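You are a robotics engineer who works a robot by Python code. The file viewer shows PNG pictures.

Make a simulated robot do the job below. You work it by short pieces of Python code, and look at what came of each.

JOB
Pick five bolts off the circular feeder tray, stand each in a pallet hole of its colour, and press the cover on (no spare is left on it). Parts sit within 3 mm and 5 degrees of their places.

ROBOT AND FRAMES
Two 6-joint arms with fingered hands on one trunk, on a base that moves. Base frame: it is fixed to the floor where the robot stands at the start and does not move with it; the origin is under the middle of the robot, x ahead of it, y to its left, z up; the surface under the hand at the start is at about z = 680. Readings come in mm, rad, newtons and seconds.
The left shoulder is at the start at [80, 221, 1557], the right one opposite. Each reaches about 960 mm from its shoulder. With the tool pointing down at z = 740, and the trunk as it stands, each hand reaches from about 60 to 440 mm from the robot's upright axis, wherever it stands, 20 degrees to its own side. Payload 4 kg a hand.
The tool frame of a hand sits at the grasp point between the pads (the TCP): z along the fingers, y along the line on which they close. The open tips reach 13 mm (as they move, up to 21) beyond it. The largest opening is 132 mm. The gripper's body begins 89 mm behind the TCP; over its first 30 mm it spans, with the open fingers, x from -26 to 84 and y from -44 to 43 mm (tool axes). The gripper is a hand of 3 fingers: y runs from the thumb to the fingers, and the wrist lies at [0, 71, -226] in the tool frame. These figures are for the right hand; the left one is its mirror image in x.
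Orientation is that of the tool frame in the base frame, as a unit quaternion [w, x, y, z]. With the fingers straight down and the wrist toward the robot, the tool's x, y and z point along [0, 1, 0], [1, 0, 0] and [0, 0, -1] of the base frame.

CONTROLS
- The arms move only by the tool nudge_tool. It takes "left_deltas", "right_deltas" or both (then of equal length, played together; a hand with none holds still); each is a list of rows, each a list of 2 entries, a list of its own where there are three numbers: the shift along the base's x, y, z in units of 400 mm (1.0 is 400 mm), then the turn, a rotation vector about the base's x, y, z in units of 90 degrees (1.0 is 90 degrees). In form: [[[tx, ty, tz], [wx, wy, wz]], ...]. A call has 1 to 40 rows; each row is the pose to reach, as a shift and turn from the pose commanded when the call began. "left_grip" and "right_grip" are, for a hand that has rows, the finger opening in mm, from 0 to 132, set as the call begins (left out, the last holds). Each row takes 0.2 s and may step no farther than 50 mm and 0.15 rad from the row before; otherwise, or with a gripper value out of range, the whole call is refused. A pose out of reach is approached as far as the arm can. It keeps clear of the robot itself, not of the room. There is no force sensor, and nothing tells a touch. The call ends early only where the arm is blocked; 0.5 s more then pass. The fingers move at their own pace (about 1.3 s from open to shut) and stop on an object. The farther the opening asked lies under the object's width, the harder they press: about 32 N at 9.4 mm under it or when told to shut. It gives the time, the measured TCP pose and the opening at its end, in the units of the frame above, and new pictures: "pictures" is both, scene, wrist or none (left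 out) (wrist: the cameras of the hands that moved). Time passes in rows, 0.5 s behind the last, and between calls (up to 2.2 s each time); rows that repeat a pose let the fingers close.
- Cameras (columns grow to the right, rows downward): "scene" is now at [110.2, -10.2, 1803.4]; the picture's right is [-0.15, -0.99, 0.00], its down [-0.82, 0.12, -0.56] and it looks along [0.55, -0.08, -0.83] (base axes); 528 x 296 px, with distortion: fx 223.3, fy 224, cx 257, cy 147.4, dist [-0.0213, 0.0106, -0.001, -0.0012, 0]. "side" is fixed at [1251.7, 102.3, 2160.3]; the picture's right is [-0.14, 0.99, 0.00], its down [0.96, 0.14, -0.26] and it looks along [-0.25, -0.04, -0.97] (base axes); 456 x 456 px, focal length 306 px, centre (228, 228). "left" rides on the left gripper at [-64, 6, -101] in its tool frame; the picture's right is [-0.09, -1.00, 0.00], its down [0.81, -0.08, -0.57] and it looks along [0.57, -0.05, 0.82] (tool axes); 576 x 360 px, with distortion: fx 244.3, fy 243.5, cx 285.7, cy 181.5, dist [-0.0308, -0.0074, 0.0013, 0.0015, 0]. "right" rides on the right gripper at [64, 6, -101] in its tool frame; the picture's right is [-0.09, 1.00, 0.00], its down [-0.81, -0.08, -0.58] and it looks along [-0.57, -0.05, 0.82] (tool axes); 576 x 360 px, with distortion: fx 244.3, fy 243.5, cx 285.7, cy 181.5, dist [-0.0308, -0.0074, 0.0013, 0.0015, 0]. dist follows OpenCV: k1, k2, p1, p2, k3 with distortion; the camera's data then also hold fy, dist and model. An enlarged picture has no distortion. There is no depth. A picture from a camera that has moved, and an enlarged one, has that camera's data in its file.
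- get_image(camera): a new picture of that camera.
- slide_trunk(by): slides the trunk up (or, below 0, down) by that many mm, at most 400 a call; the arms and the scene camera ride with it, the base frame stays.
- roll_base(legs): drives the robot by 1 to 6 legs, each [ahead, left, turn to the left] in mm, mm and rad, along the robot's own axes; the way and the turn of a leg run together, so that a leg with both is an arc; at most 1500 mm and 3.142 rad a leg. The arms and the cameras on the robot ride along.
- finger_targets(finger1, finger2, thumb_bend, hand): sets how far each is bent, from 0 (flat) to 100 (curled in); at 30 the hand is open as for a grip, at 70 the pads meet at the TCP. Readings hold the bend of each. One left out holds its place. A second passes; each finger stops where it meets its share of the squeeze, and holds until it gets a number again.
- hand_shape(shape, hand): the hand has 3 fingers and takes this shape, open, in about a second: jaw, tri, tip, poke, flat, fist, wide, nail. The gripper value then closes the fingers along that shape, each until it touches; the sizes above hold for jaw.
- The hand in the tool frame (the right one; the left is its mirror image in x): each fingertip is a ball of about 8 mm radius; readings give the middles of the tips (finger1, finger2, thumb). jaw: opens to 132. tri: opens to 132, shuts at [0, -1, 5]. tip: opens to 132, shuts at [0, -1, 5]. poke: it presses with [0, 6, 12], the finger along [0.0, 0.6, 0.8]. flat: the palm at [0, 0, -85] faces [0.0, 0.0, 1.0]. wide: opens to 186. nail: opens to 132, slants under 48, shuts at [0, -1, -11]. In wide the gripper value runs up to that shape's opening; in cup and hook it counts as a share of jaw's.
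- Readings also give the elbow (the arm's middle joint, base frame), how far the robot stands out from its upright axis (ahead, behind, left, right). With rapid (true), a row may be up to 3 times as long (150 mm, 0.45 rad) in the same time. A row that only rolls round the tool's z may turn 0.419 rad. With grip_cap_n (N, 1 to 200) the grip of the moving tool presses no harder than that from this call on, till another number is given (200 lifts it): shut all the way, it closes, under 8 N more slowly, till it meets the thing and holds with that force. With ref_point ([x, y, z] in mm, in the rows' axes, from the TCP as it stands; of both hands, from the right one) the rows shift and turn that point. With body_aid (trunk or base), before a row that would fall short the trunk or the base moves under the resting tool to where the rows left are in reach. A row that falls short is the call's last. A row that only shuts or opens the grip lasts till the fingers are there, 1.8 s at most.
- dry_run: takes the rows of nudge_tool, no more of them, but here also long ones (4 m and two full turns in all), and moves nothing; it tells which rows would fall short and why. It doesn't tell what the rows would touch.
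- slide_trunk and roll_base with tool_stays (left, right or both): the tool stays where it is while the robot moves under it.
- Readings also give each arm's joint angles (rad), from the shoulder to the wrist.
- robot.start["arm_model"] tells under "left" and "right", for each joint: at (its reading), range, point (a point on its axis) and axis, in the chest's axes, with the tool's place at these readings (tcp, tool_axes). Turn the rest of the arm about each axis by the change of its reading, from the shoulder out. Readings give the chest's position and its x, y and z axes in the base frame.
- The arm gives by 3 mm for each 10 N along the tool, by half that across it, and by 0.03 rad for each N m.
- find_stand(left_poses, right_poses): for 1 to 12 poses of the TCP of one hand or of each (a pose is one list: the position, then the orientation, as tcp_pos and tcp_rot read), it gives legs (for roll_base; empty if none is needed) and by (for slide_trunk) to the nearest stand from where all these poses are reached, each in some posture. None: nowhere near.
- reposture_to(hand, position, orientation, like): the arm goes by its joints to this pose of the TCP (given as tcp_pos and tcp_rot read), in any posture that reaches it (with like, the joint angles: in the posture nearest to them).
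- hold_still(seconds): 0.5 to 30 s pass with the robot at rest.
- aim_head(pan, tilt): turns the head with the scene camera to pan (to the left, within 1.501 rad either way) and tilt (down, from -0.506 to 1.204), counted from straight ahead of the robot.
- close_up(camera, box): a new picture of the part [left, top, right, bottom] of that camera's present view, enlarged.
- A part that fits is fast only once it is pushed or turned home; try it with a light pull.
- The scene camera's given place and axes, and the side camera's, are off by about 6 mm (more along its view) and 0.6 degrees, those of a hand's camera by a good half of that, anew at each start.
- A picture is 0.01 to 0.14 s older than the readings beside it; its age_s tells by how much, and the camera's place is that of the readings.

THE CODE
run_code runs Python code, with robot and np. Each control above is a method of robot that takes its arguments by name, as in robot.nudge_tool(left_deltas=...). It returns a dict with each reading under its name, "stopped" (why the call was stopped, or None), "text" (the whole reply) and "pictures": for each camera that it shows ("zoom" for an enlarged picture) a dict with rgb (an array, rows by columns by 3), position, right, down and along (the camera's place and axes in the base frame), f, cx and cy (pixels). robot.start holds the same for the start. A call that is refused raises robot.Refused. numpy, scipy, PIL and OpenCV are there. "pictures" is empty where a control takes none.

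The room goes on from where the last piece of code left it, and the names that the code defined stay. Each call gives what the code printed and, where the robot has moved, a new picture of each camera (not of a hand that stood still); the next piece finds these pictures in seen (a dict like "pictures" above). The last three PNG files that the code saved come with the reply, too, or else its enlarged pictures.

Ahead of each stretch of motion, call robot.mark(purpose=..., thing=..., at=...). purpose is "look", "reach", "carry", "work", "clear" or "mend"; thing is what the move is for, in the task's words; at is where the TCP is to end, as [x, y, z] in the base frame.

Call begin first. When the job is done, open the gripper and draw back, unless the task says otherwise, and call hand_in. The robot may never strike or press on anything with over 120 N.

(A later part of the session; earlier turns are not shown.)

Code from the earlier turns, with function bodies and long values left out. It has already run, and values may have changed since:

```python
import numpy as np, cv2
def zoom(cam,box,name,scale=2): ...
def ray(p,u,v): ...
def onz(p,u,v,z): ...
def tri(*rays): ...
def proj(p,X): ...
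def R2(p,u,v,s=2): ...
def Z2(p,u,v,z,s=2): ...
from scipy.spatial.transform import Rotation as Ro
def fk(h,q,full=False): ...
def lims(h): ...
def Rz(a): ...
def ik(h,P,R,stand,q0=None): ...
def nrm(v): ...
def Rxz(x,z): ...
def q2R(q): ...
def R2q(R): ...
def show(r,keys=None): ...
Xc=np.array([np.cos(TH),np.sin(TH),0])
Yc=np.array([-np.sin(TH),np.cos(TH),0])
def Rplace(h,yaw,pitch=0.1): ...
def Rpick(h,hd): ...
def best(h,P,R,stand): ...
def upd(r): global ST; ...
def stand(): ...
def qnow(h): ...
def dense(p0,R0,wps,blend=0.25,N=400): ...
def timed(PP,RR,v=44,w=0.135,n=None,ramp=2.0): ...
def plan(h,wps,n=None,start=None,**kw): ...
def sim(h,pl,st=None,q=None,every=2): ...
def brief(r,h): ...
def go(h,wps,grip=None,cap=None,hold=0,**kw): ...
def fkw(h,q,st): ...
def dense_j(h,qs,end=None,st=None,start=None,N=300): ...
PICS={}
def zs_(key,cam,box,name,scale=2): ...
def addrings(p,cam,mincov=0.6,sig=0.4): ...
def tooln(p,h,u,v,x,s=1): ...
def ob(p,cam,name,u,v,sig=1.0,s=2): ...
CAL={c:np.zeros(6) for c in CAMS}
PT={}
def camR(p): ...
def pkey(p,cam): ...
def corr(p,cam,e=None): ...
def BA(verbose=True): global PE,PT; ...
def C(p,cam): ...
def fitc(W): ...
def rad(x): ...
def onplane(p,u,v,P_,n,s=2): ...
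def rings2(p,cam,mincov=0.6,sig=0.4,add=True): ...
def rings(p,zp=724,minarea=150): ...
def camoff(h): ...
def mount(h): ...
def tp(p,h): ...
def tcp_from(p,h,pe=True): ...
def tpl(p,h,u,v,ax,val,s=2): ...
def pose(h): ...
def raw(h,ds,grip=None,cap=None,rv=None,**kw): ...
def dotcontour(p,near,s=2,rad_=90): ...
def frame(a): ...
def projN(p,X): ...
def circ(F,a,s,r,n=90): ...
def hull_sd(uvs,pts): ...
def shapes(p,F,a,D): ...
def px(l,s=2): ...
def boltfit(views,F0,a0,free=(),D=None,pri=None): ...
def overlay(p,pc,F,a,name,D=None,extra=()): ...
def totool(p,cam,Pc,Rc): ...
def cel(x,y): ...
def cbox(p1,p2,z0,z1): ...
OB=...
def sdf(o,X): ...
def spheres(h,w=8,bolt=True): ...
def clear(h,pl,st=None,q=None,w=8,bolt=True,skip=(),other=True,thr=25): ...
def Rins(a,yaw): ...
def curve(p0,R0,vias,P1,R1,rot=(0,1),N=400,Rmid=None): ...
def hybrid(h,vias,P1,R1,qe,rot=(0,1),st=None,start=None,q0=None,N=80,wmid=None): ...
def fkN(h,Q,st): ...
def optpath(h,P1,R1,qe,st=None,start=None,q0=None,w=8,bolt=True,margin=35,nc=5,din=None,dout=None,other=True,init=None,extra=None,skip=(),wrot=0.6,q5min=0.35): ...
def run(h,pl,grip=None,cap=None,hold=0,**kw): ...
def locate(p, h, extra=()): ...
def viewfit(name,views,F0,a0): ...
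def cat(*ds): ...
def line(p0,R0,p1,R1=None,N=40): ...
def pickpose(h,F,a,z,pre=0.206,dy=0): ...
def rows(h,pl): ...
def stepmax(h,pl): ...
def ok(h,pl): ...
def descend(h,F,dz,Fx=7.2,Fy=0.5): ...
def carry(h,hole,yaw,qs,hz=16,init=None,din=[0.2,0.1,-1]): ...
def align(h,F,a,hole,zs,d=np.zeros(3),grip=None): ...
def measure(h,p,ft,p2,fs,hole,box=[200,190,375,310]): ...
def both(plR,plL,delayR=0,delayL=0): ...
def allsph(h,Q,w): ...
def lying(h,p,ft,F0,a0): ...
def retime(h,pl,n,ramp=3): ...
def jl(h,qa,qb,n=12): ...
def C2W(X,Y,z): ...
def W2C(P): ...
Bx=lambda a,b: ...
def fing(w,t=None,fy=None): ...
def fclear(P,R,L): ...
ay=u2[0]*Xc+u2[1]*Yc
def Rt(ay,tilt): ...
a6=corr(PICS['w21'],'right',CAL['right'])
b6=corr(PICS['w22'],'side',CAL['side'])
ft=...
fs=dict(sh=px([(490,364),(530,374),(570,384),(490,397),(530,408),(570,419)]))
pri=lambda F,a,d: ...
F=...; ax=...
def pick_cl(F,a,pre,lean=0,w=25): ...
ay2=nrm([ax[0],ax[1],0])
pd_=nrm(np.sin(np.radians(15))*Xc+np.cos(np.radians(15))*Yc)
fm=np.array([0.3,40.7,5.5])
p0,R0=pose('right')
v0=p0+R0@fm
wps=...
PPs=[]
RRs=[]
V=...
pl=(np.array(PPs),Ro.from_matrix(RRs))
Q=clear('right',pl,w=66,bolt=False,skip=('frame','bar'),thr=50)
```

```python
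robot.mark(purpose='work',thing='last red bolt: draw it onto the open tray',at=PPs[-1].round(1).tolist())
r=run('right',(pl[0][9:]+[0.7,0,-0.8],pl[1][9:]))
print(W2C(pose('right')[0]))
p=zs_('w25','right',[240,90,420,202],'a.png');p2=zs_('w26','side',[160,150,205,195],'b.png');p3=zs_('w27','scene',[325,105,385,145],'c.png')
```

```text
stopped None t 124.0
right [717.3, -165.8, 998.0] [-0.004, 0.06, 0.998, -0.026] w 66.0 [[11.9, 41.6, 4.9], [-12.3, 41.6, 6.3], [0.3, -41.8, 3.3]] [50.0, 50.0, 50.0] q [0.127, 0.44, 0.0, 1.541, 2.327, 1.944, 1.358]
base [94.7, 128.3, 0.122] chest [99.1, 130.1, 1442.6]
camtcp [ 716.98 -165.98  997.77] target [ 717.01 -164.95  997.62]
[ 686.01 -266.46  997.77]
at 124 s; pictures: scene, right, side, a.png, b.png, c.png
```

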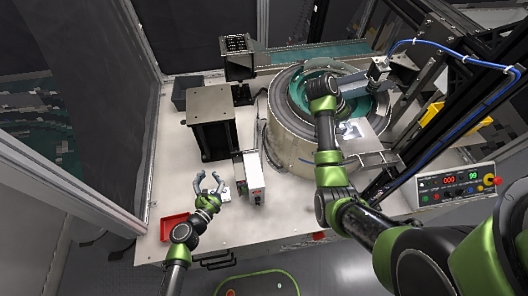

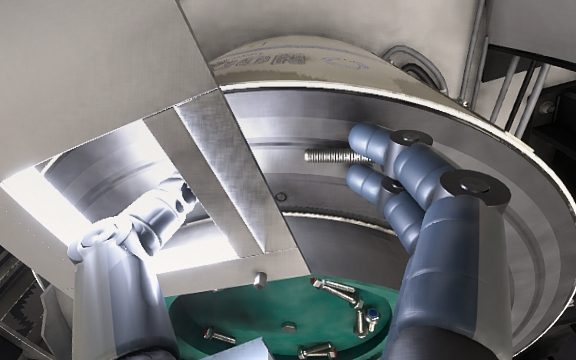

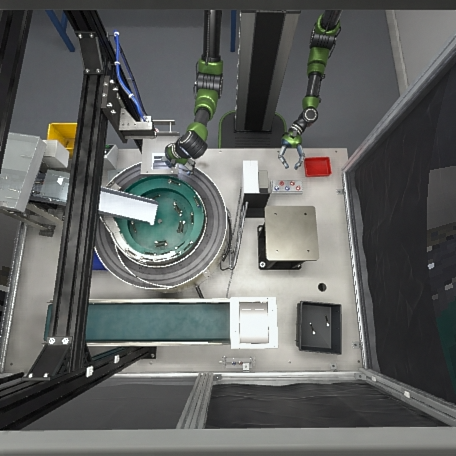

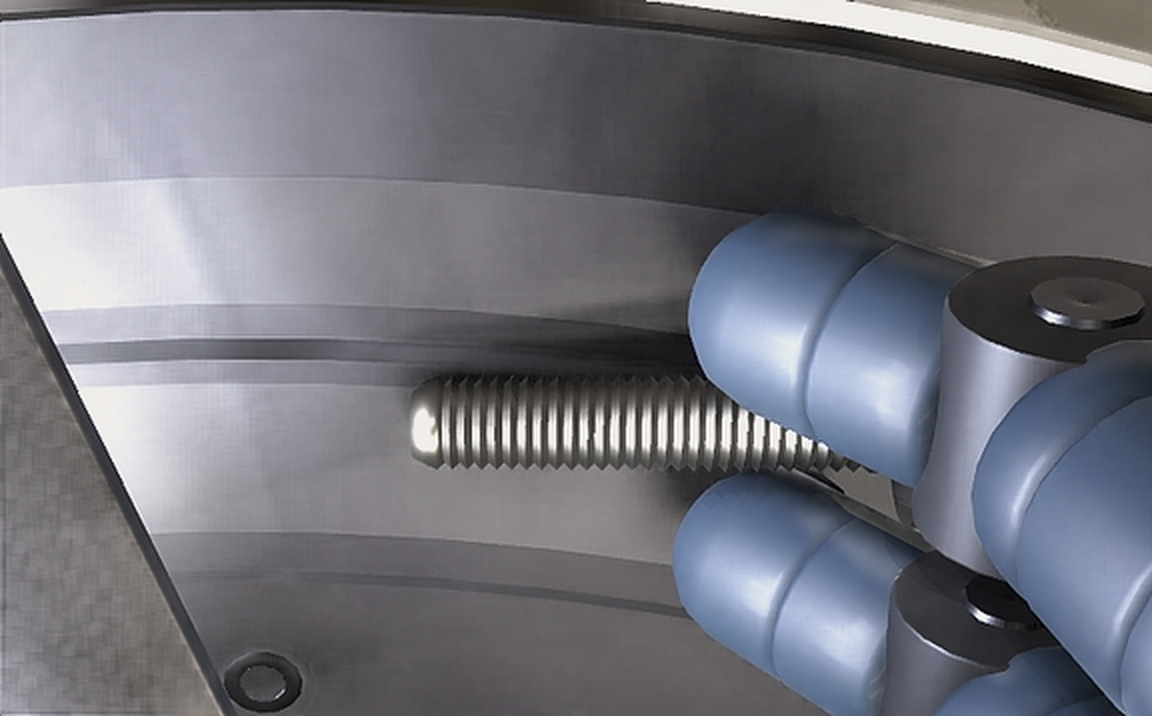

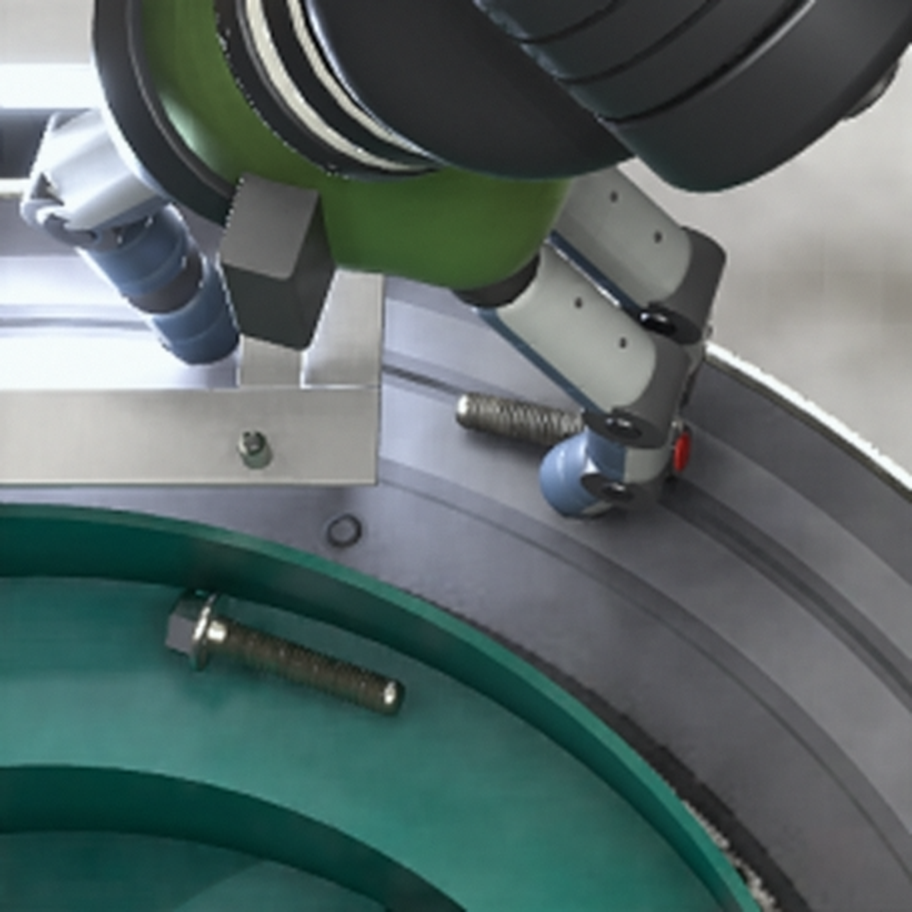

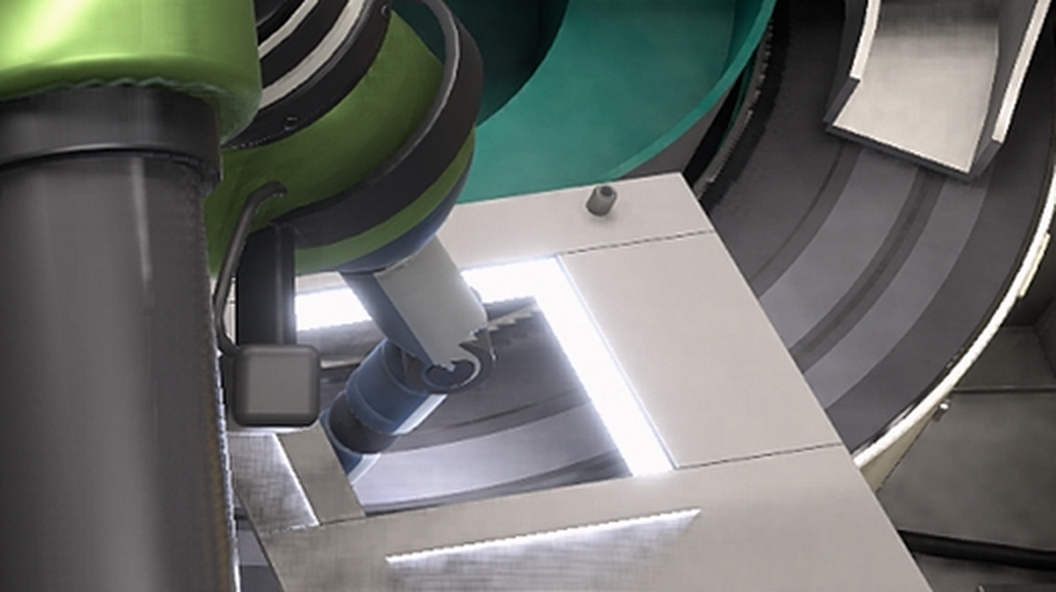

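```python
a7=corr(PICS['w25'],'right',CAL['right']);b7=corr(PICS['w26'],'side',CAL['side'])
tipw=tri(R2(a7,420,422),R2(b7,458,409));print(W2C(tipw[0]),tipw[1],W2C(Z2(a7,420,422,983.4)));dotw=Z2(b7,682,451,989);print(W2C(dotw))
ax=nrm(dotw-Z2(b7,458,409,983.4));F=Z2(a7,420,422,983.4)+40*ax;print(W2C(F),np.degrees(np.arctan2(ax@Xc,ax@Yc)));F0_,a0_=F,ax
print([(pre,pick_cl(F,ax,pre)) for pre in(0.206,0.15)])
OB['panel']=Bx([400,-1000,680],[543,-643,855]);OB['leg']=Bx([590,-770,680],[640,-715,1300])
COV=np.array([658,-503,726.]);PAL=np.array([607,325,752.])
def Rdown(hd): ay=np.array([np.cos(hd),np.sin(hd),0]);return np.c_[np.cross(ay,[0,0,-1]),ay,[0,0,-1]]
def stc(X,Y,th,cz): p=C2W(X,Y,0);return (p[0],p[1],th,cz)
def armcl(h,P,R,st,q):
    q,e,pts=ik(h,P,R,st,q);L=spheres(h,40,False);X=L[:,:3]@R.T+P
    arm=np.array([pts[2]+(pts[4]-pts[2])*t for t in np.linspace(0,.85,7)]+[pts[1]+(pts[2]-pts[1])*t for t in (.3,.55,.8)])
    X=np.r_[X,arm];rr=np.r_[L[:,3],[62,55,45,40,40,42,48,60,55,50]]
    return q,round(e,1),{k:round(float((sdf(o,X)-rr).min())) for k,o in OB.items() if (sdf(o,X)-rr).min()<45 and k not in('table','pallet','h1','h3','h4','h5')}
for cz in(1340,1440):
  for Y in(-420,-360,-300,-260):
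    st=stc(100,Y,0.143,cz)
    for nm,hd,qs in[('toward+',np.radians(198),[0,0.3,1.2,0,-1,2.8]),('toward-',np.radians(198),[0,0.3,1.2,0,-1,-2.8]),('away',np.radians(18),[0,0.3,1.2,0,-1.8,0])]:
        o=armcl('right',COV,Rdown(hd),st,qs)
        if o[1]<3:print('cov',cz,Y,nm,*o)
  for Y in(200,300,400,480,560,620):
    st=stc(112,Y,0.143,cz)
    for nm,hd,qs in[('toward+',np.radians(188.2),[0,0.3,1.2,0,-1,2.8]),('toward-',np.radians(188.2),[0,0.3,1.2,0,-1,-2.8]),('away',np.radians(8.2),[0,0.3,1.2,0,-1.8,0])]:
        o=armcl('right',PAL,Rdown(hd),st,qs)
        if o[1]<3:print('pal',cz,Y,nm,*o)
```

```text
[ 689.14 -255.06  983.44] [0.1, 0.1] [ 689.15 -254.97  983.4 ]
[ 701.38 -208.38  989.  ]
[ 699.23 -216.53  988.  ] 14.696877584067982
[(0.206, 12.2), (0.15, 14.6)]
cov 1340 -360 toward+ [ 0.07 -0.14  1.78  0.19 -0.97  2.85] 0.0 {'panel': 18, 'leg': 39}
cov 1340 -300 toward+ [ 0.25 -0.11  1.76  0.31 -1.02  2.64] 0.0 {'post': 40, 'panel': 18, 'leg': 39}
cov 1340 -260 toward+ [ 0.36 -0.08  1.72  0.38 -1.05  2.52] 0.0 {'post': 31, 'panel': 18, 'leg': 39}
pal 1340 200 toward- [-0.59  0.21  1.45 -0.41 -1.09 -2.47] 0.0 {'grey': 30}
pal 1340 300 toward- [-0.38  0.08  1.62 -0.28 -1.06 -2.7 ] 0.0 {'grey': 30}
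pal 1340 400 toward- [-0.14  0.01  1.7  -0.11 -1.02 -2.98] 0.0 {'grey': 30}
pal 1340 560 toward+ [ 0.27  0.04  1.67  0.2  -1.04  2.83] 0.0 {'grey': 30}
pal 1340 620 toward+ [ 0.41  0.09  1.6   0.29 -1.06  2.68] 0.0 {'grey': 30}
cov 1440 -420 away [-0.13  0.34  0.89 -0.03 -1.93 -0.04] 0.0 {'feeder': 17, 'post': 17, 'panel': 26}
cov 1440 -360 toward+ [ 0.07 -0.09  1.44  0.25 -0.68  2.76] 0.0 {'panel': 18, 'leg': 39}
cov 1440 -360 away [-0.    0.33  0.91 -0.12 -1.93 -0.17] 0.0 {'feeder': 17, 'post': 17, 'panel': 26}
cov 1440 -300 toward+ [ 0.25 -0.06  1.41  0.4  -0.74  2.51] 0.0 {'post': 41, 'panel': 18, 'leg': 39}
cov 1440 -300 away [ 0.13  0.34  0.89 -0.2  -1.9  -0.3 ] 0.0 {'feeder': 17, 'post': 8, 'panel': 26}
cov 1440 -260 toward+ [ 0.36 -0.03  1.38  0.48 -0.78  2.36] 0.0 {'post': 31, 'panel': 18, 'leg': 39}
cov 1440 -260 away [ 0.21  0.37  0.85 -0.25 -1.87 -0.37] 0.0 {'feeder': 17, 'post': -10, 'panel': 26}
pal 1440 200 toward- [-0.59  0.26  1.08 -0.51 -0.81 -2.3 ] 0.0 {'grey': 30}
pal 1440 300 toward- [-0.38  0.12  1.28 -0.35 -0.77 -2.58] 0.0 {'grey': 30}
pal 1440 300 away [-0.29  0.67  0.41  0.19 -1.76  0.26] 0.0 {}
pal 1440 400 toward- [-0.14  0.05  1.37 -0.14 -0.73 -2.93] 0.0 {'grey': 30}
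pal 1440 400 away [-0.1   0.53  0.66  0.07 -1.89  0.1 ] 0.0 {}
pal 1440 480 away [ 0.05  0.52  0.68 -0.03 -1.9  -0.05] 0.0 {}
pal 1440 560 toward+ [ 0.27  0.07  1.33  0.25 -0.75  2.75] 0.0 {'grey': 30}
pal 1440 560 away [ 0.2   0.58  0.58 -0.13 -1.85 -0.19] 0.0 {}
pal 1440 620 toward+ [ 0.41  0.13  1.26  0.37 -0.78  2.55] 0.0 {'grey': 30}
pal 1440 620 away [ 0.3   0.71  0.33 -0.2  -1.71 -0.26] 0.0 {}
at 124 s; pictures: none, as the robot has not moved
```

```python
p0,R0=pose('right');st=stand();q0=qnow('right')
qpark=np.array([0.1,-0.62,1.98,0.22,-0.7,2.75])
for qp in([0.1,-0.62,1.98,0.22,-0.7,2.75],[0.1,-0.5,2.0,0.22,-0.8,2.75],[0.1,-0.7,2.1,0.22,-0.75,2.75]):
    P,R,pts=fkN('right',np.array([qp]),st);print(qp,W2C(P[0]),R[0][:,2],R[0][:,1],W2C(pts[2][0]),W2C(pts[4][0]))
for X,z in[(360,860),(360,900),(330,880)]:
    Pk=C2W(X,115-250,z);q,e,pts=ik('right',Pk,Rdown(np.radians(198)-0.143+st[2]),st,qpark);print(X,z,q,e,W2C(pts[2]),W2C(pts[4]))
Pl=p0+[0,0,62]+8*Yc;Rl=Rt(nrm(Yc+0.15*Xc),-14)
ql,e,_=ik('right',Pl,Rl,st,q0);print(ql,e)
Pk=C2W(360,115-250,880);Rk=Rdown(np.radians(198)-0.143+st[2]);qk,e,_=ik('right',Pk,Rk,st,qpark)
def jclear(h,Q,st,w=66):
    P,R,pts=fkN(h,Q,st);L=spheres(h,w,False);o=[]
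    for i in range(len(Q)):
        X=L[:,:3]@R[i].T+P[i];arm=np.array([pts[2][i]+(pts[4][i]-pts[2][i])*t for t in np.linspace(0,.85,7)]);X=np.r_[X,arm];rr=np.r_[L[:,3],[62,55,45,40,40,42,48]]
        d={k:float((sdf(ob_,X)-rr).min()) for k,ob_ in OB.items()};k=min(d,key=d.get);print(W2C(P[i]).round(0),R[i][:,2].round(2),k,round(d[k]))
jclear('right',np.linspace(ql,qk,16),st)
```

```text
[0.1, -0.62, 1.98, 0.22, -0.7, 2.75] [ 395.81 -122.11  781.21] [-0.   -0.03 -1.  ] [-0.96 -0.28  0.01] [   2.69  -85.39 1115.02] [ 327.22 -124.79 1007.46]
[0.1, -0.5, 2.0, 0.22, -0.8, 2.75] [ 457.3  -127.36  811.11] [ 0.04 -0.03 -1.  ] [-0.95 -0.3  -0.03] [  42.98  -90.27 1095.14] [ 379.23 -131.13 1034.25]
[0.1, -0.7, 2.1, 0.22, -0.75, 2.75] [ 372.44 -118.11  809.7 ] [-0.01 -0.03 -1.  ] [-0.96 -0.29  0.02] [ -22.74  -82.31 1130.92] [ 305.81 -122.21 1036.51]
360 860 [ 0.33 -0.76  2.27  0.4  -0.92  2.49] 3.177655059169095e-13 [ -28.11  -28.12 1144.02] [ 290.08 -145.54 1085.61]
360 900 [ 0.33 -0.77  2.39  0.37 -1.02  2.54] 2.1224156058942713e-13 [ -32.2   -26.76 1147.38] [ 290.08 -145.54 1125.61]
330 880 [ 0.46 -0.85  2.35  0.48 -0.96  2.34] 2.3735348166753747e-13 [ -40.07   11.31 1166.88] [ 260.08 -145.54 1105.61]
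[0.03 0.46 1.62 2.1  1.94 1.18] 3.1824424594486826e-13
[ 686. -258. 1060.] [-0.   -0.24 -0.97] frame 29
[ 690. -304. 1060.] [ 0.14 -0.4  -0.9 ] frame 0
[ 692. -339. 1069.] [ 0.28 -0.53 -0.8 ] frame 3
[ 693. -363. 1084.] [ 0.41 -0.62 -0.67] frame 13
[ 694. -373. 1101.] [ 0.53 -0.66 -0.54] icam 17
[ 695. -370. 1115.] [ 0.64 -0.64 -0.42] icam 17
[ 695. -355. 1121.] [ 0.73 -0.59 -0.34] icam 10
[ 692. -332. 1118.] [ 0.81 -0.5  -0.31] icam 13
[ 686. -302. 1104.] [ 0.86 -0.39 -0.33] frame 21
[ 672. -270. 1080.] [ 0.88 -0.27 -0.39] frame 0
[ 648. -238. 1046.] [ 0.85 -0.17 -0.5 ] fbrk -2
[ 614. -209. 1006.] [ 0.77 -0.09 -0.63] fbrk -7
[ 567. -184.  965.] [ 0.64 -0.03 -0.77] fbrk 17
[ 508. -163.  927.] [ 0.46  0.   -0.89] fbrk 53
[ 438. -147.  897.] [ 0.24  0.01 -0.97] fbrk 97
[ 360. -135.  880.] [-0.  0. -1.] fbrk 149
at 124 s; pictures: none, as the robot has not moved
```

```python
from scipy.optimize import least_squares
qk=np.array([0.08,-0.78,2.22,0.2,-0.8,2.75]);P,R,pts=fkN('right',qk[None],st);Pk,Rk=P[0],R[0];print(W2C(Pk),Rk[:,2],Rk[:,1],W2C(pts[2][0]))
Ls=spheres('right',50,False);obs=list(OB.values());Po,Ro_=pose('left');Lo=spheres('left',40,False);Xo=Lo[:,:3]@Ro_.T+Po
def dq(Q):
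    P,R,pts=fkN('right',Q,st);X=np.concatenate([np.einsum('nij,kj->nki',R,Ls[:,:3])+P[:,None]]+[(pts[2]+(pts[4]-pts[2])*t)[:,None] for t in(0,.2,.4,.6,.8)],1)
    rr=np.r_[Ls[:,3],[62,55,45,40,42]];d=np.min([sdf(o,X.reshape(-1,3)) for o in obs],0).reshape(len(Q),-1)-rr
    d=np.minimum(d,(np.linalg.norm(X[:,:,None]-Xo,axis=3)-Lo[:,3]).min(2)-rr);return P,R,d
def f(x):
    Q=np.r_[np.linspace(ql,x,11)[:-1],np.linspace(x,qk,21)];P,R,d=dq(Q);mg=np.minimum(65,20+np.arange(len(Q))*8)[:,None]
    return np.r_[np.diff(P,axis=0).ravel(),np.diff(R,axis=0).ravel()*140,np.diff(Q,axis=0).ravel()*60,np.maximum(0,mg-d).ravel()*2,max(0,0.55-x[4])*1000,max(0,x[0]-0.25)*1000,max(0,x[3]-2.7)*1000,max(0,x[2]-2.4)*1000]
best=None
for x0 in([-.2,0.2,1.9,2.2,1.2,1.3],[0,-0.2,2.1,2.3,0.8,1.0],[-.3,0.1,2.0,1.6,1.0,1.5]):
    s=least_squares(f,x0);print(s.x,s.cost)
    if best is None or s.cost<best.cost:best=s
qm=best.x;jclear('right',np.r_[np.linspace(ql,qm,7)[:-1],np.linspace(qm,qk,11)],st,50)
```

```text
[ 349.49 -115.43  840.14] [-0.02 -0.05 -1.  ] [-0.95 -0.32  0.03] [ -47.34  -84.09 1148.8 ]
[-0.42 -0.11  2.04  1.47  1.01  1.41] 18447.998513406146
[-0.42 -0.1   2.04  1.48  1.01  1.4 ] 18452.546317051118
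[-0.42 -0.11  2.05  1.47  1.    1.4 ] 18448.160909620172
[ 686. -258. 1060.] [-0.   -0.24 -0.97] frame 27
[ 691. -251. 1056.] [ 0.13 -0.38 -0.92] frame 28
[ 695. -238. 1061.] [ 0.27 -0.47 -0.84] frame 38
[ 697. -218. 1072.] [ 0.42 -0.52 -0.74] frame 56
[ 697. -191. 1088.] [ 0.57 -0.53 -0.63] feeder 71
[ 693. -157. 1107.] [ 0.71 -0.48 -0.51] feeder 89
[ 683. -116. 1125.] [ 0.82 -0.4  -0.41] feeder 114
[ 685. -117. 1134.] [ 0.89 -0.32 -0.31] feeder 120
[ 682. -110. 1131.] [ 0.94 -0.22 -0.27] feeder 118
[ 674.  -98. 1114.] [ 0.95 -0.12 -0.28] feeder 109
[ 659.  -87. 1085.] [ 0.93 -0.02 -0.36] feeder 97
[ 635.  -79. 1044.] [ 0.88  0.05 -0.47] feeder 95
[601. -76. 997.] [ 0.78  0.09 -0.62] white 102
[554. -80. 947.] [ 0.64  0.09 -0.77] white 81
[496. -89. 901.] [ 0.45  0.05 -0.89] white 79
[ 427. -102.  864.] [ 0.23  0.   -0.97] white 116
[ 349. -115.  840.] [-0.02 -0.05 -1.  ] table 150
at 124 s; pictures: none, as the robot has not moved
```

```python
from scipy.interpolate import CubicSpline
from scipy.ndimage import gaussian_filter1d
qa,e,_=ik('right',p0,R0,st,q0);qb,e,_=ik('right',p0+[0,0,28]-2*pd_,Rt(pd_,-5),st,q0);qc,e,_=ik('right',p0+[0,0,66]+8*Yc,Rt(nrm(Yc+0.18*Xc),-14),st,q0)
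Qw=np.r_[np.linspace(qa,qb,30)[:-1],np.linspace(qb,qc,40)[:-1],np.linspace(qc,qm,200)]
pad=60;Qe=np.r_[2*Qw[0]-Qw[pad:0:-1],Qw,2*Qw[-1]-Qw[-2:-pad-2:-1]];Qs=gaussian_filter1d(Qe,9,axis=0)[pad:-pad]
P,R,_=fkN('right',Qs,st);u=np.linspace(0,1,len(P))[:,None];P=P+(p0-P[0])*(1-u)
RR=Ro.from_rotvec((Ro.from_matrix(R0)*Ro.from_matrix(R[0]).inv()).as_rotvec()*(1-u))*Ro.from_matrix(R)
pl=timed(P,RR,v=36,ramp=3)
for p,R_ in zip(pl[0],pl[1].as_matrix()): print(W2C(p).round(0),min(fclear(p,R_,fing(66)).values()))
Q=clear('right',pl,w=66,bolt=False,skip=('frame','bar'),thr=60)
if ok('right',pl):
    robot.mark(purpose='clear',thing='last red bolt, now on the open tray',at=Pk.round(1).tolist())
    r=run('right',pl)
```

```text
[ 686. -267. 1003.] 9.5
[ 686. -268. 1020.] 8.3
[ 686. -264. 1045.] 15.1
[ 687. -257. 1061.] 31.5
[ 690. -253. 1059.] 33.3
[ 692. -247. 1059.] 37.1
[ 695. -240. 1062.] 43.4
[ 696. -230. 1067.] 51.7
[ 698. -218. 1074.] 62.6
[ 698. -204. 1082.] 74.8
[ 697. -188. 1092.] 88.3
[ 695. -170. 1101.] 104.0
[ 692. -149. 1111.] 121.6
[ 687. -131. 1119.] 137.6
[ 684. -120. 1124.] 147.7
[ 683. -116. 1125.] 151.1
rows 16 ikerr 0.0 maxdq [0.06 0.06 0.04 0.11 0.09 0.07] qend [-0.42 -0.11  2.04  1.47  1.01  1.41]
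{'feeder': (8.5, 0, 5), 'bowl': (35.6, 1, 5), 'fbrk': (57.7, 0, 21), 'icam': (43.7, 2, 17), 'fs1': (37.0, 2, 10)}
every row is in reach
stopped None t 127.7
right [695.2, -15.3, 1124.5] [0.314, -0.41, 0.731, -0.446] w 66.0 [[11.9, 41.6, 4.9], [-12.3, 41.6, 6.3], [0.3, -41.8, 3.3]] [50.0, 50.0, 50.0] q [-0.428, -0.108, 0.0, 2.049, 1.468, 1.007, 1.4]
base [94.7, 128.3, 0.122] chest [96.8, 129.4, 1443.2]
camtcp [ 692.82  -17.62 1125.  ] target [ 692.77  -17.84 1125.23]
at 128 s; pictures: scene, right, side
```

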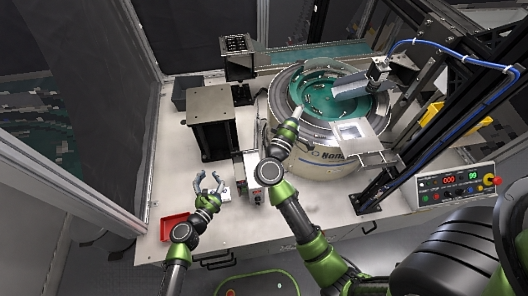

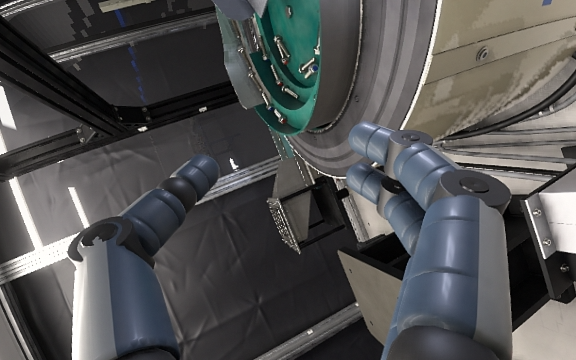

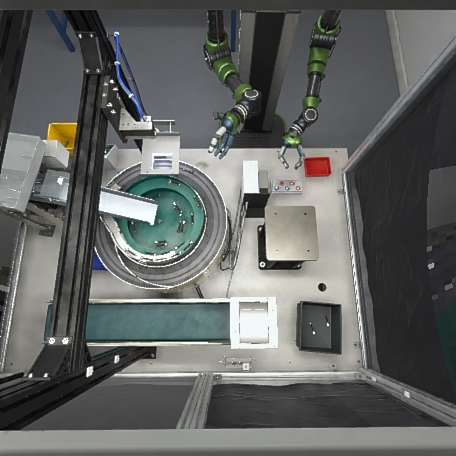

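```python
r=upd(robot.reposture_to(hand='right',position=Pk.tolist(),orientation=list(map(float,R2q(Rk))),like=np.insert(qk,2,0).tolist()));brief(r,'right')
p2=zs_('w28','side',[160,150,205,195],'b.png');p3=zs_('w29','scene',[310,110,370,150],'c.png')
```

```text
stopped None t 130.7
right [360.4, -63.6, 841.3] [0.027, 0.812, -0.583, 0.007] w 66.0 [[11.9, 41.6, 4.9], [-12.3, 41.6, 6.3], [0.3, -41.8, 3.3]] [50.0, 50.0, 50.0] q [0.059, -0.787, 0.0, 2.229, 0.18, -0.796, 2.782]
base [94.7, 128.3, 0.122] chest [95.4, 128.9, 1442.0]
at 131 s; pictures: scene, right, side, b.png, c.png
```

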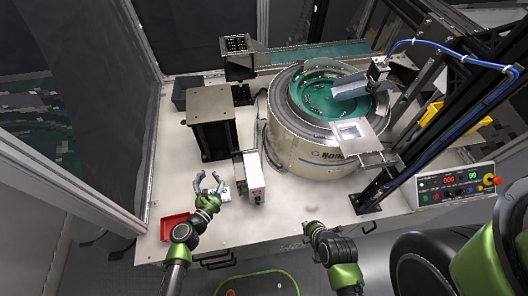

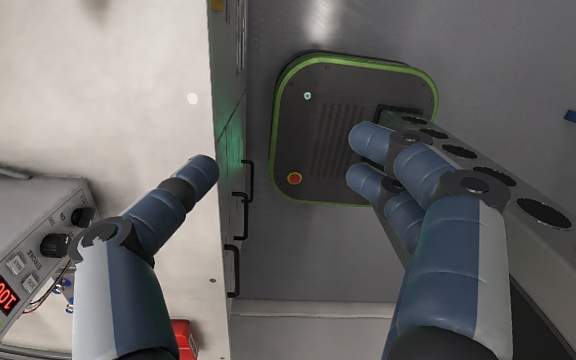

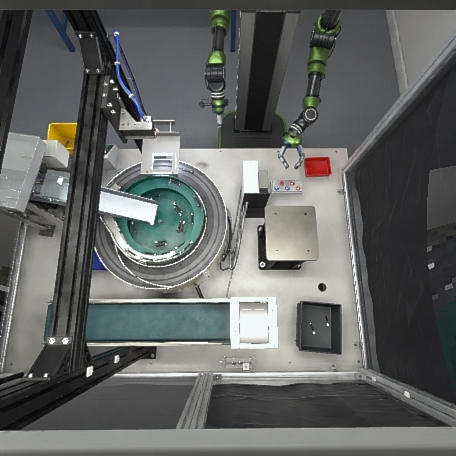

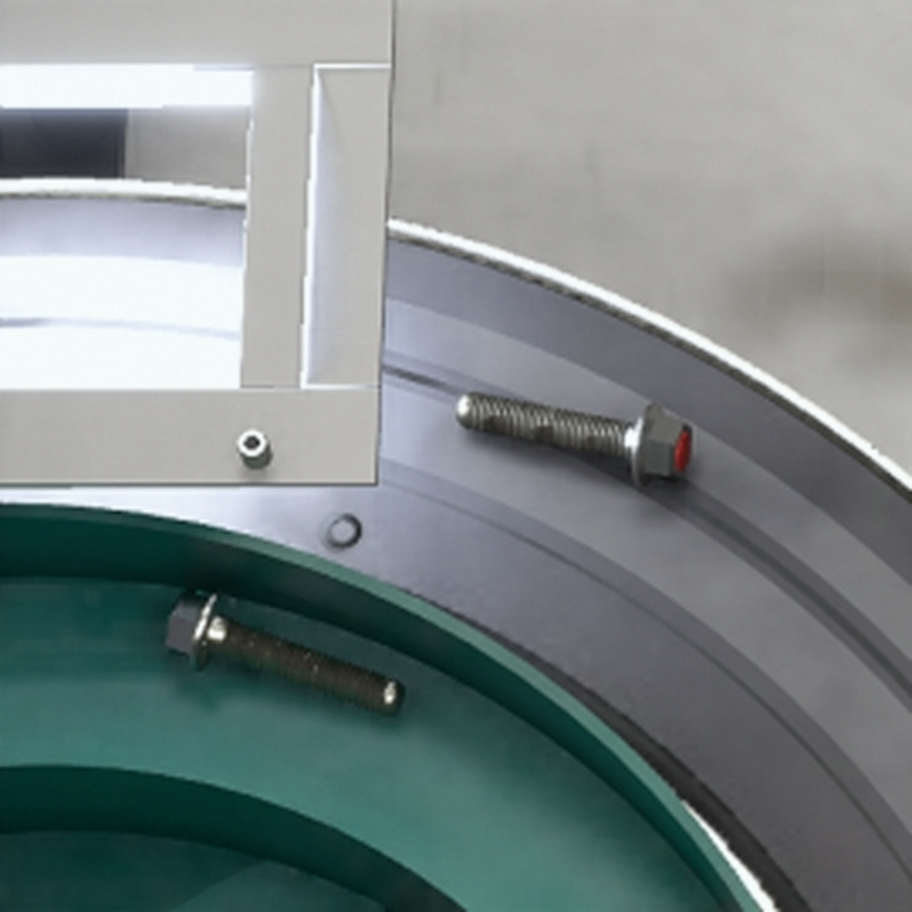

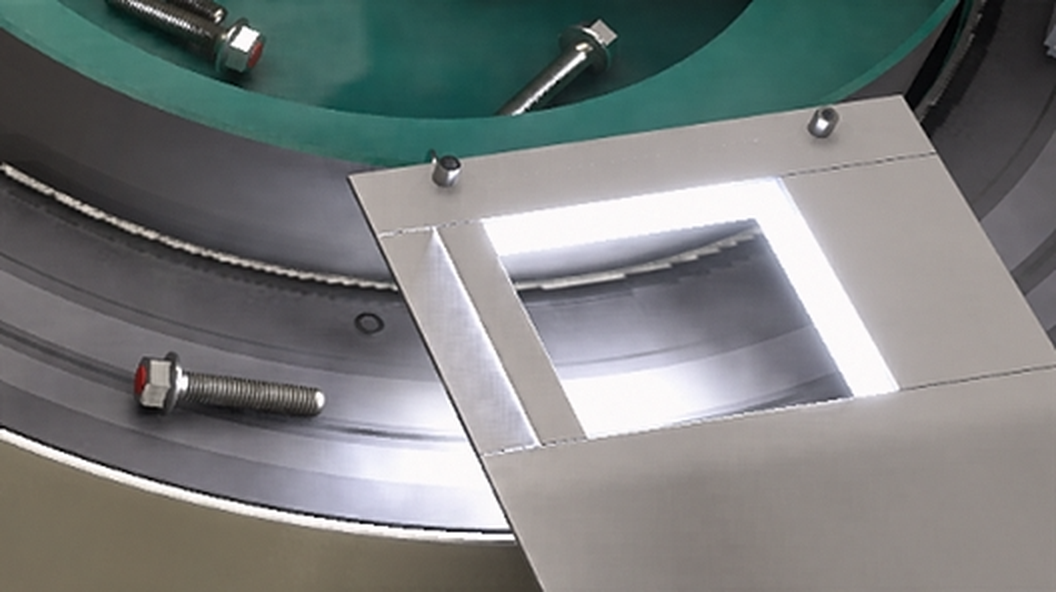

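```python
st=stand()
Ph,Rh=pickpose('left',F0_,a0_,1018);qs=[-0.85,1.0,0.6,-0.3,-1.0,-2.65]
qe,e,pts=ik('left',Ph,Rh,st,qs);q2,e2,_=ik('left',Ph-[0,0,25],Rh,st,qe);print(Ph,qe,e,q2,e2,qnow('left'))
pl=timed(*optpath('left',Ph,Rh,qe,w=25,bolt=False,din=[0.1,-0.35,-1]));print(pl[0][::2].round(0))
Q=clear('left',pl,w=25,bolt=False,thr=50)
ext=(np.r_[pl[0],[Ph-[0,0,25]]],Ro.concatenate([pl[1],Ro.from_matrix([Rh])]));ok('left',ext)
```

```text
[ 721.38 -121.   1018.  ] [-0.86  1.03  0.54 -0.32 -0.94 -2.62] 2.2372003161648365e-13 [-0.86  1.07  0.38 -0.36 -0.83 -2.57] 4.789630378087866e-13 [-0.15 -0.36  1.68  1.68 -0.56 -0.26]
[[ 605.  299.  928.]
 [ 613.  273.  939.]
 [ 623.  243.  952.]
 [ 632.  214.  965.]
 [ 641.  185.  975.]
 [ 649.  156.  985.]
 [ 658.  127.  993.]
 [ 666.  100. 1001.]
 [ 673.   73. 1008.]
 [ 681.   47. 1015.]
 [ 687.   22. 1022.]
 [ 694.   -3. 1029.]
 [ 700.  -29. 1035.]
 [ 705.  -53. 1040.]
 [ 709.  -77. 1043.]
 [ 714.  -98. 1041.]
 [ 719. -115. 1029.]
 [ 721. -121. 1018.]]
rows 35 ikerr 0.0 maxdq [0.04 0.05 0.08 0.08 0.07 0.09] qend [-0.86  1.03  0.54 -0.32 -0.94 -2.62]
{'white': (34.5, 9, 13), 'feeder': (25.5, 34, 0), 'bowl': (15.7, 34, 11), 'frame': (15.9, 34, 11), 'bar': (35.2, 34, 11), 'fs1': (35.4, 34, 12)}
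every row is in reach
at 131 s; pictures: scene, side
```

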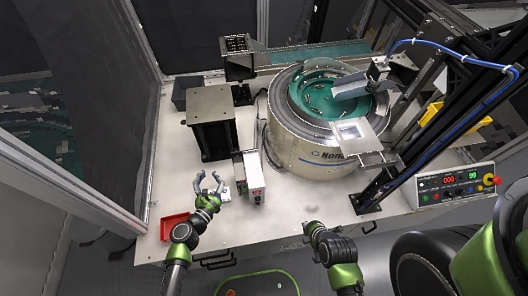

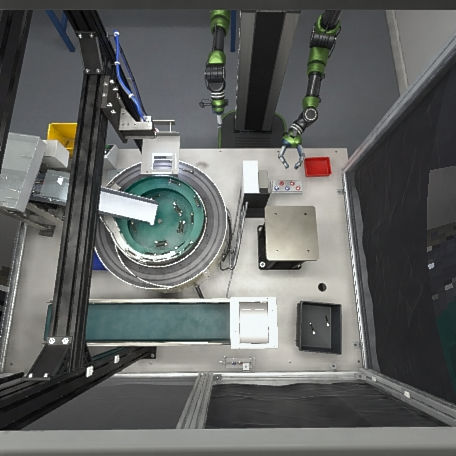

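```python
robot.mark(purpose='reach',thing='last red bolt',at=(Ph-[0,0,24]).round(1).tolist())
r=run('left',pl,grip=25,cap=5)
p=zs_('L0','left',[216,110,376,230],'a.png')
```

```text
stopped None t 139.2
left [723.0, -120.7, 1015.8] [-0.003, -0.586, 0.811, 0.0] w 25.3 [[-11.9, 20.3, 4.8], [12.1, 20.3, 6.8], [-0.1, -22.2, 4.1]] [63.0, 62.0, 62.0] q [-0.855, 1.004, 0.0, 0.593, -0.316, -0.963, -2.63]
base [94.7, 128.3, 0.122] chest [97.8, 126.7, 1441.6]
camtcp [ 722.39 -120.47 1016.25] target [ 721.38 -121.   1018.  ]
at 139 s; pictures: scene, left, side, a.png
```

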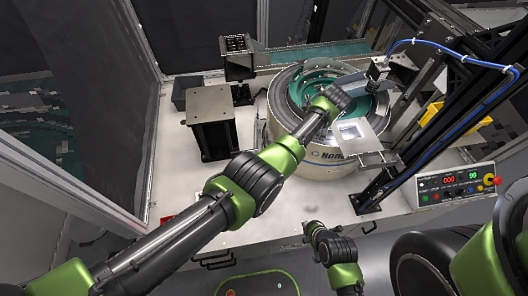

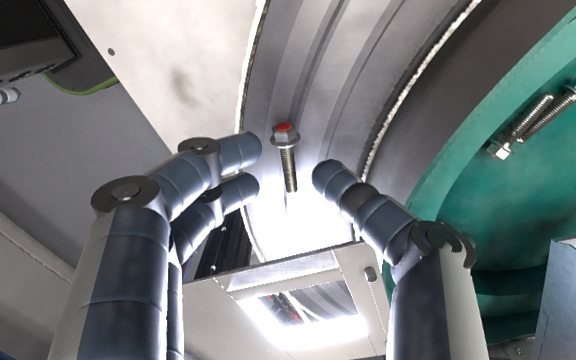

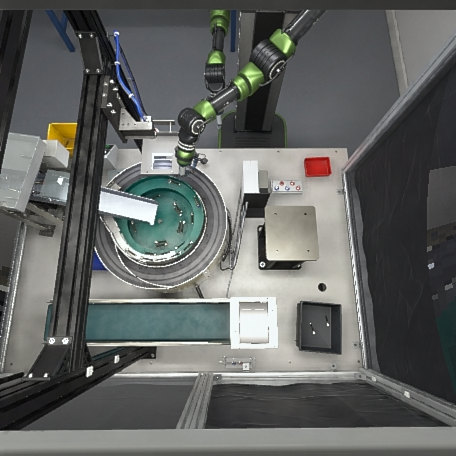

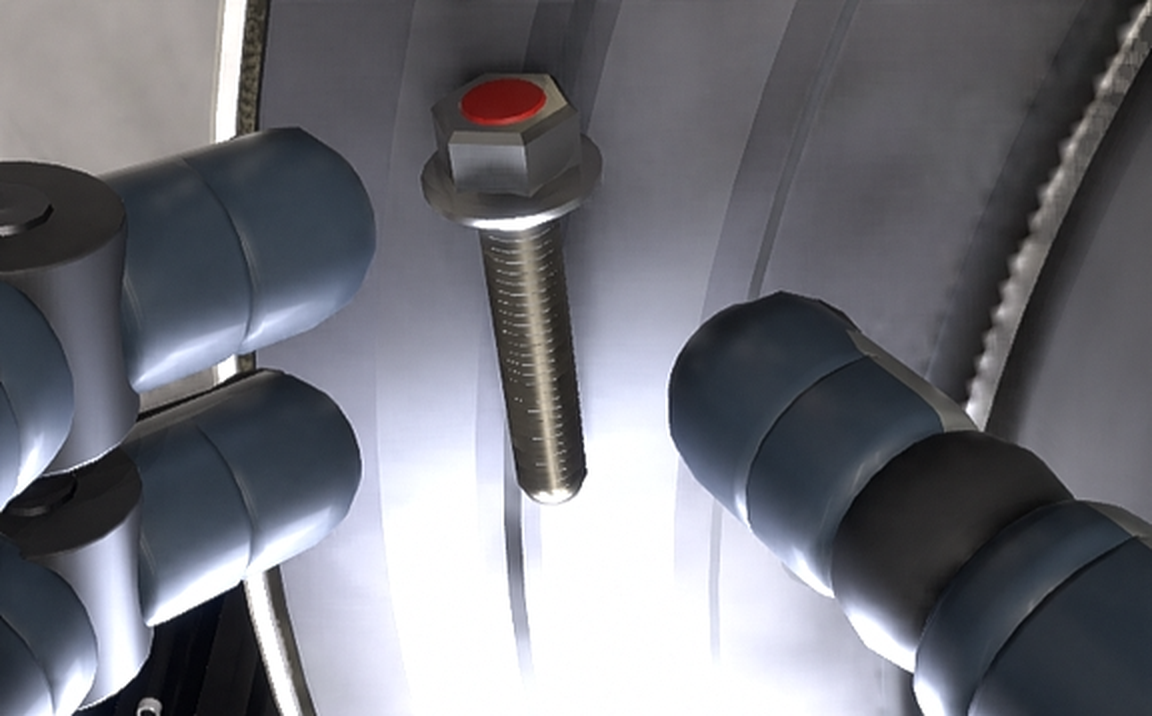

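```python
ft=dict(dot=dotcontour(p,(503,101))[::6],fl=px([(422,184),(430,206),(455,223),(500,230),(545,223),(580,205),(599,180),(602,162),(592,142),(430,160)]),sh=px([(481,245),(492,320),(503,390),(515,465),(564,240),(571,310),(579,390),(586,465),(552,504)]))
Ft,at=lying('left',p,ft,[-6.5,0.5,29],[-.97,.2,-.11])
```

```text
tool [-4.99  0.95 28.26] [-0.97  0.2  -0.11] 0.32 world [ 722.98 -115.49  987.98] [0.11 0.99 0.11]
tool [-4.96  0.95 28.31] [-0.97  0.2  -0.11] 0.31 world [ 722.98 -115.51  987.93] [0.11 0.99 0.11]
at 139 s; pictures: none, as the robot has not moved
```

```python
r=descend('left',Ft,22.0,Fx=6.5,Fy=0.5)
p=zs_('L1','left',[216,110,376,230],'a.png')
```

```text
stopped None t 140.3
left [720.4, -123.3, 995.4] [-0.002, -0.586, 0.811, 0.001] w 25.3 [[-11.9, 20.3, 4.8], [12.1, 20.3, 6.8], [-0.1, -22.2, 4.1]] [63.0, 62.0, 62.0] q [-0.859, 1.026, 0.0, 0.485, -0.339, -0.885, -2.594]
base [94.7, 128.3, 0.122] chest [97.8, 126.7, 1441.6]
camtcp [ 721.13 -121.36  994.57]
at 140 s; pictures: scene, left, side, a.png
```

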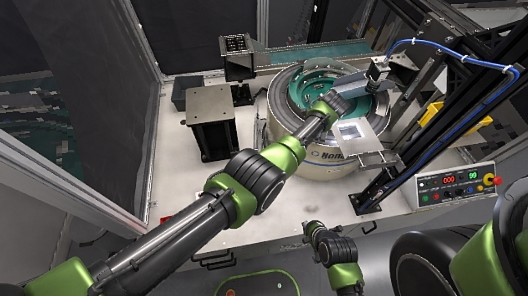

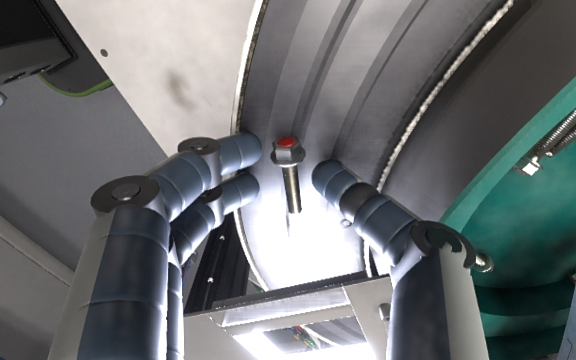

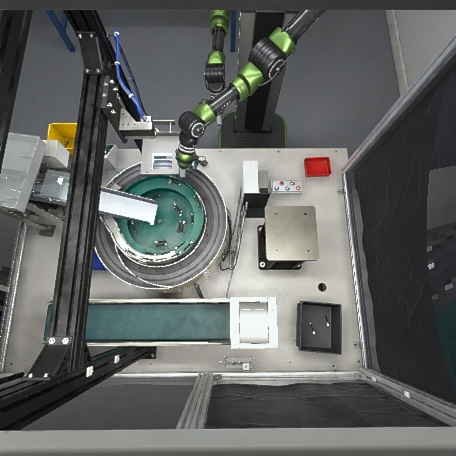

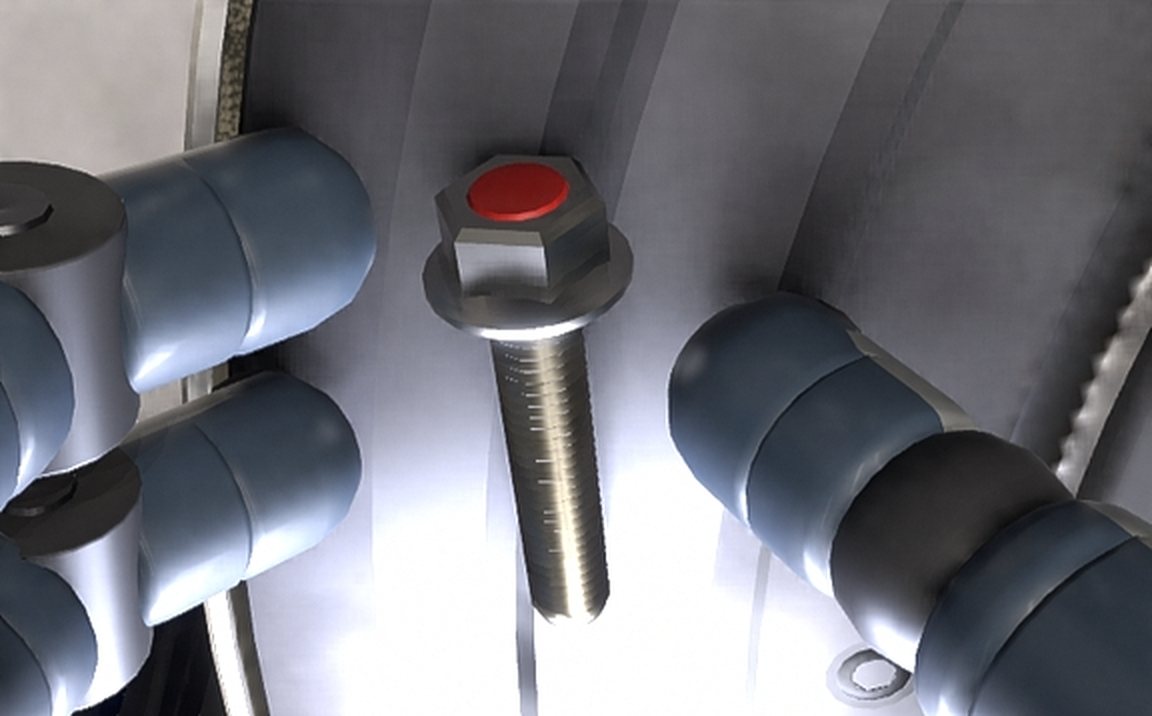

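```python
ft=dict(dot=dotcontour(p,(518,192))[::6],fl=px([(422,275),(430,303),(460,328),(510,340),(565,334),(608,310),(630,278),(633,255),(622,233),(432,252)]),sh=px([(492,350),(505,430),(519,520),(531,595),(585,345),(593,430),(602,520),(609,590),(572,626)]))
Ft,at=lying('left',p,ft,[-6.5,0.5,7],[-.97,.2,-.11])
r=raw('left',[[0,0,0]]*5,grip=0,cap=5)
w=r['left_grip_width'];print(w)
if 5<w<12:
    robot.mark(purpose='carry',thing='last red bolt',at=(PT['H2']+[0,0,22]).round(1).tolist())
    r=raw('left',[[0,0,5],[0,1,13],[0,2,21],[0,3,30],[0,4,38]])
p=zs_('L2','left',[216,110,376,230],'a.png')
```

```text
tool [-6.42 -0.28  7.41] [-0.97  0.2  -0.12] 0.23 world [ 723.39 -115.36  987.14] [0.12 0.99 0.11]
tool [-6.51 -0.27  7.24] [-0.97  0.2  -0.12] 0.24 world [ 723.41 -115.27  987.31] [0.12 0.99 0.11]
stopped None t 142.0
left [720.5, -123.3, 995.5] [-0.003, -0.586, 0.811, 0.0] w 7.2 [[-11.9, 10.9, 5.0], [12.7, 7.8, 4.5], [-0.3, -13.5, 4.7]] [68.0, 71.0, 67.0] q [-0.857, 1.025, 0.0, 0.489, -0.339, -0.887, -2.594]
base [94.7, 128.3, 0.122] chest [97.8, 126.7, 1441.6]
camtcp [ 721.29 -121.34  994.61]
7.2
stopped None t 143.6
left [720.1, -120.3, 1033.7] [-0.003, -0.586, 0.811, 0.0] w 6.5 [[-11.9, 10.9, 5.0], [12.7, 7.8, 4.5], [-0.3, -13.5, 4.7]] [68.0, 71.0, 67.0] q [-0.855, 0.983, 0.0, 0.684, -0.302, -1.031, -2.655]
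base [94.7, 128.3, 0.122] chest [97.8, 126.7, 1441.6]
camtcp [ 719.38 -118.67 1034.22]
at 144 s; pictures: scene, left, side, a.png
```

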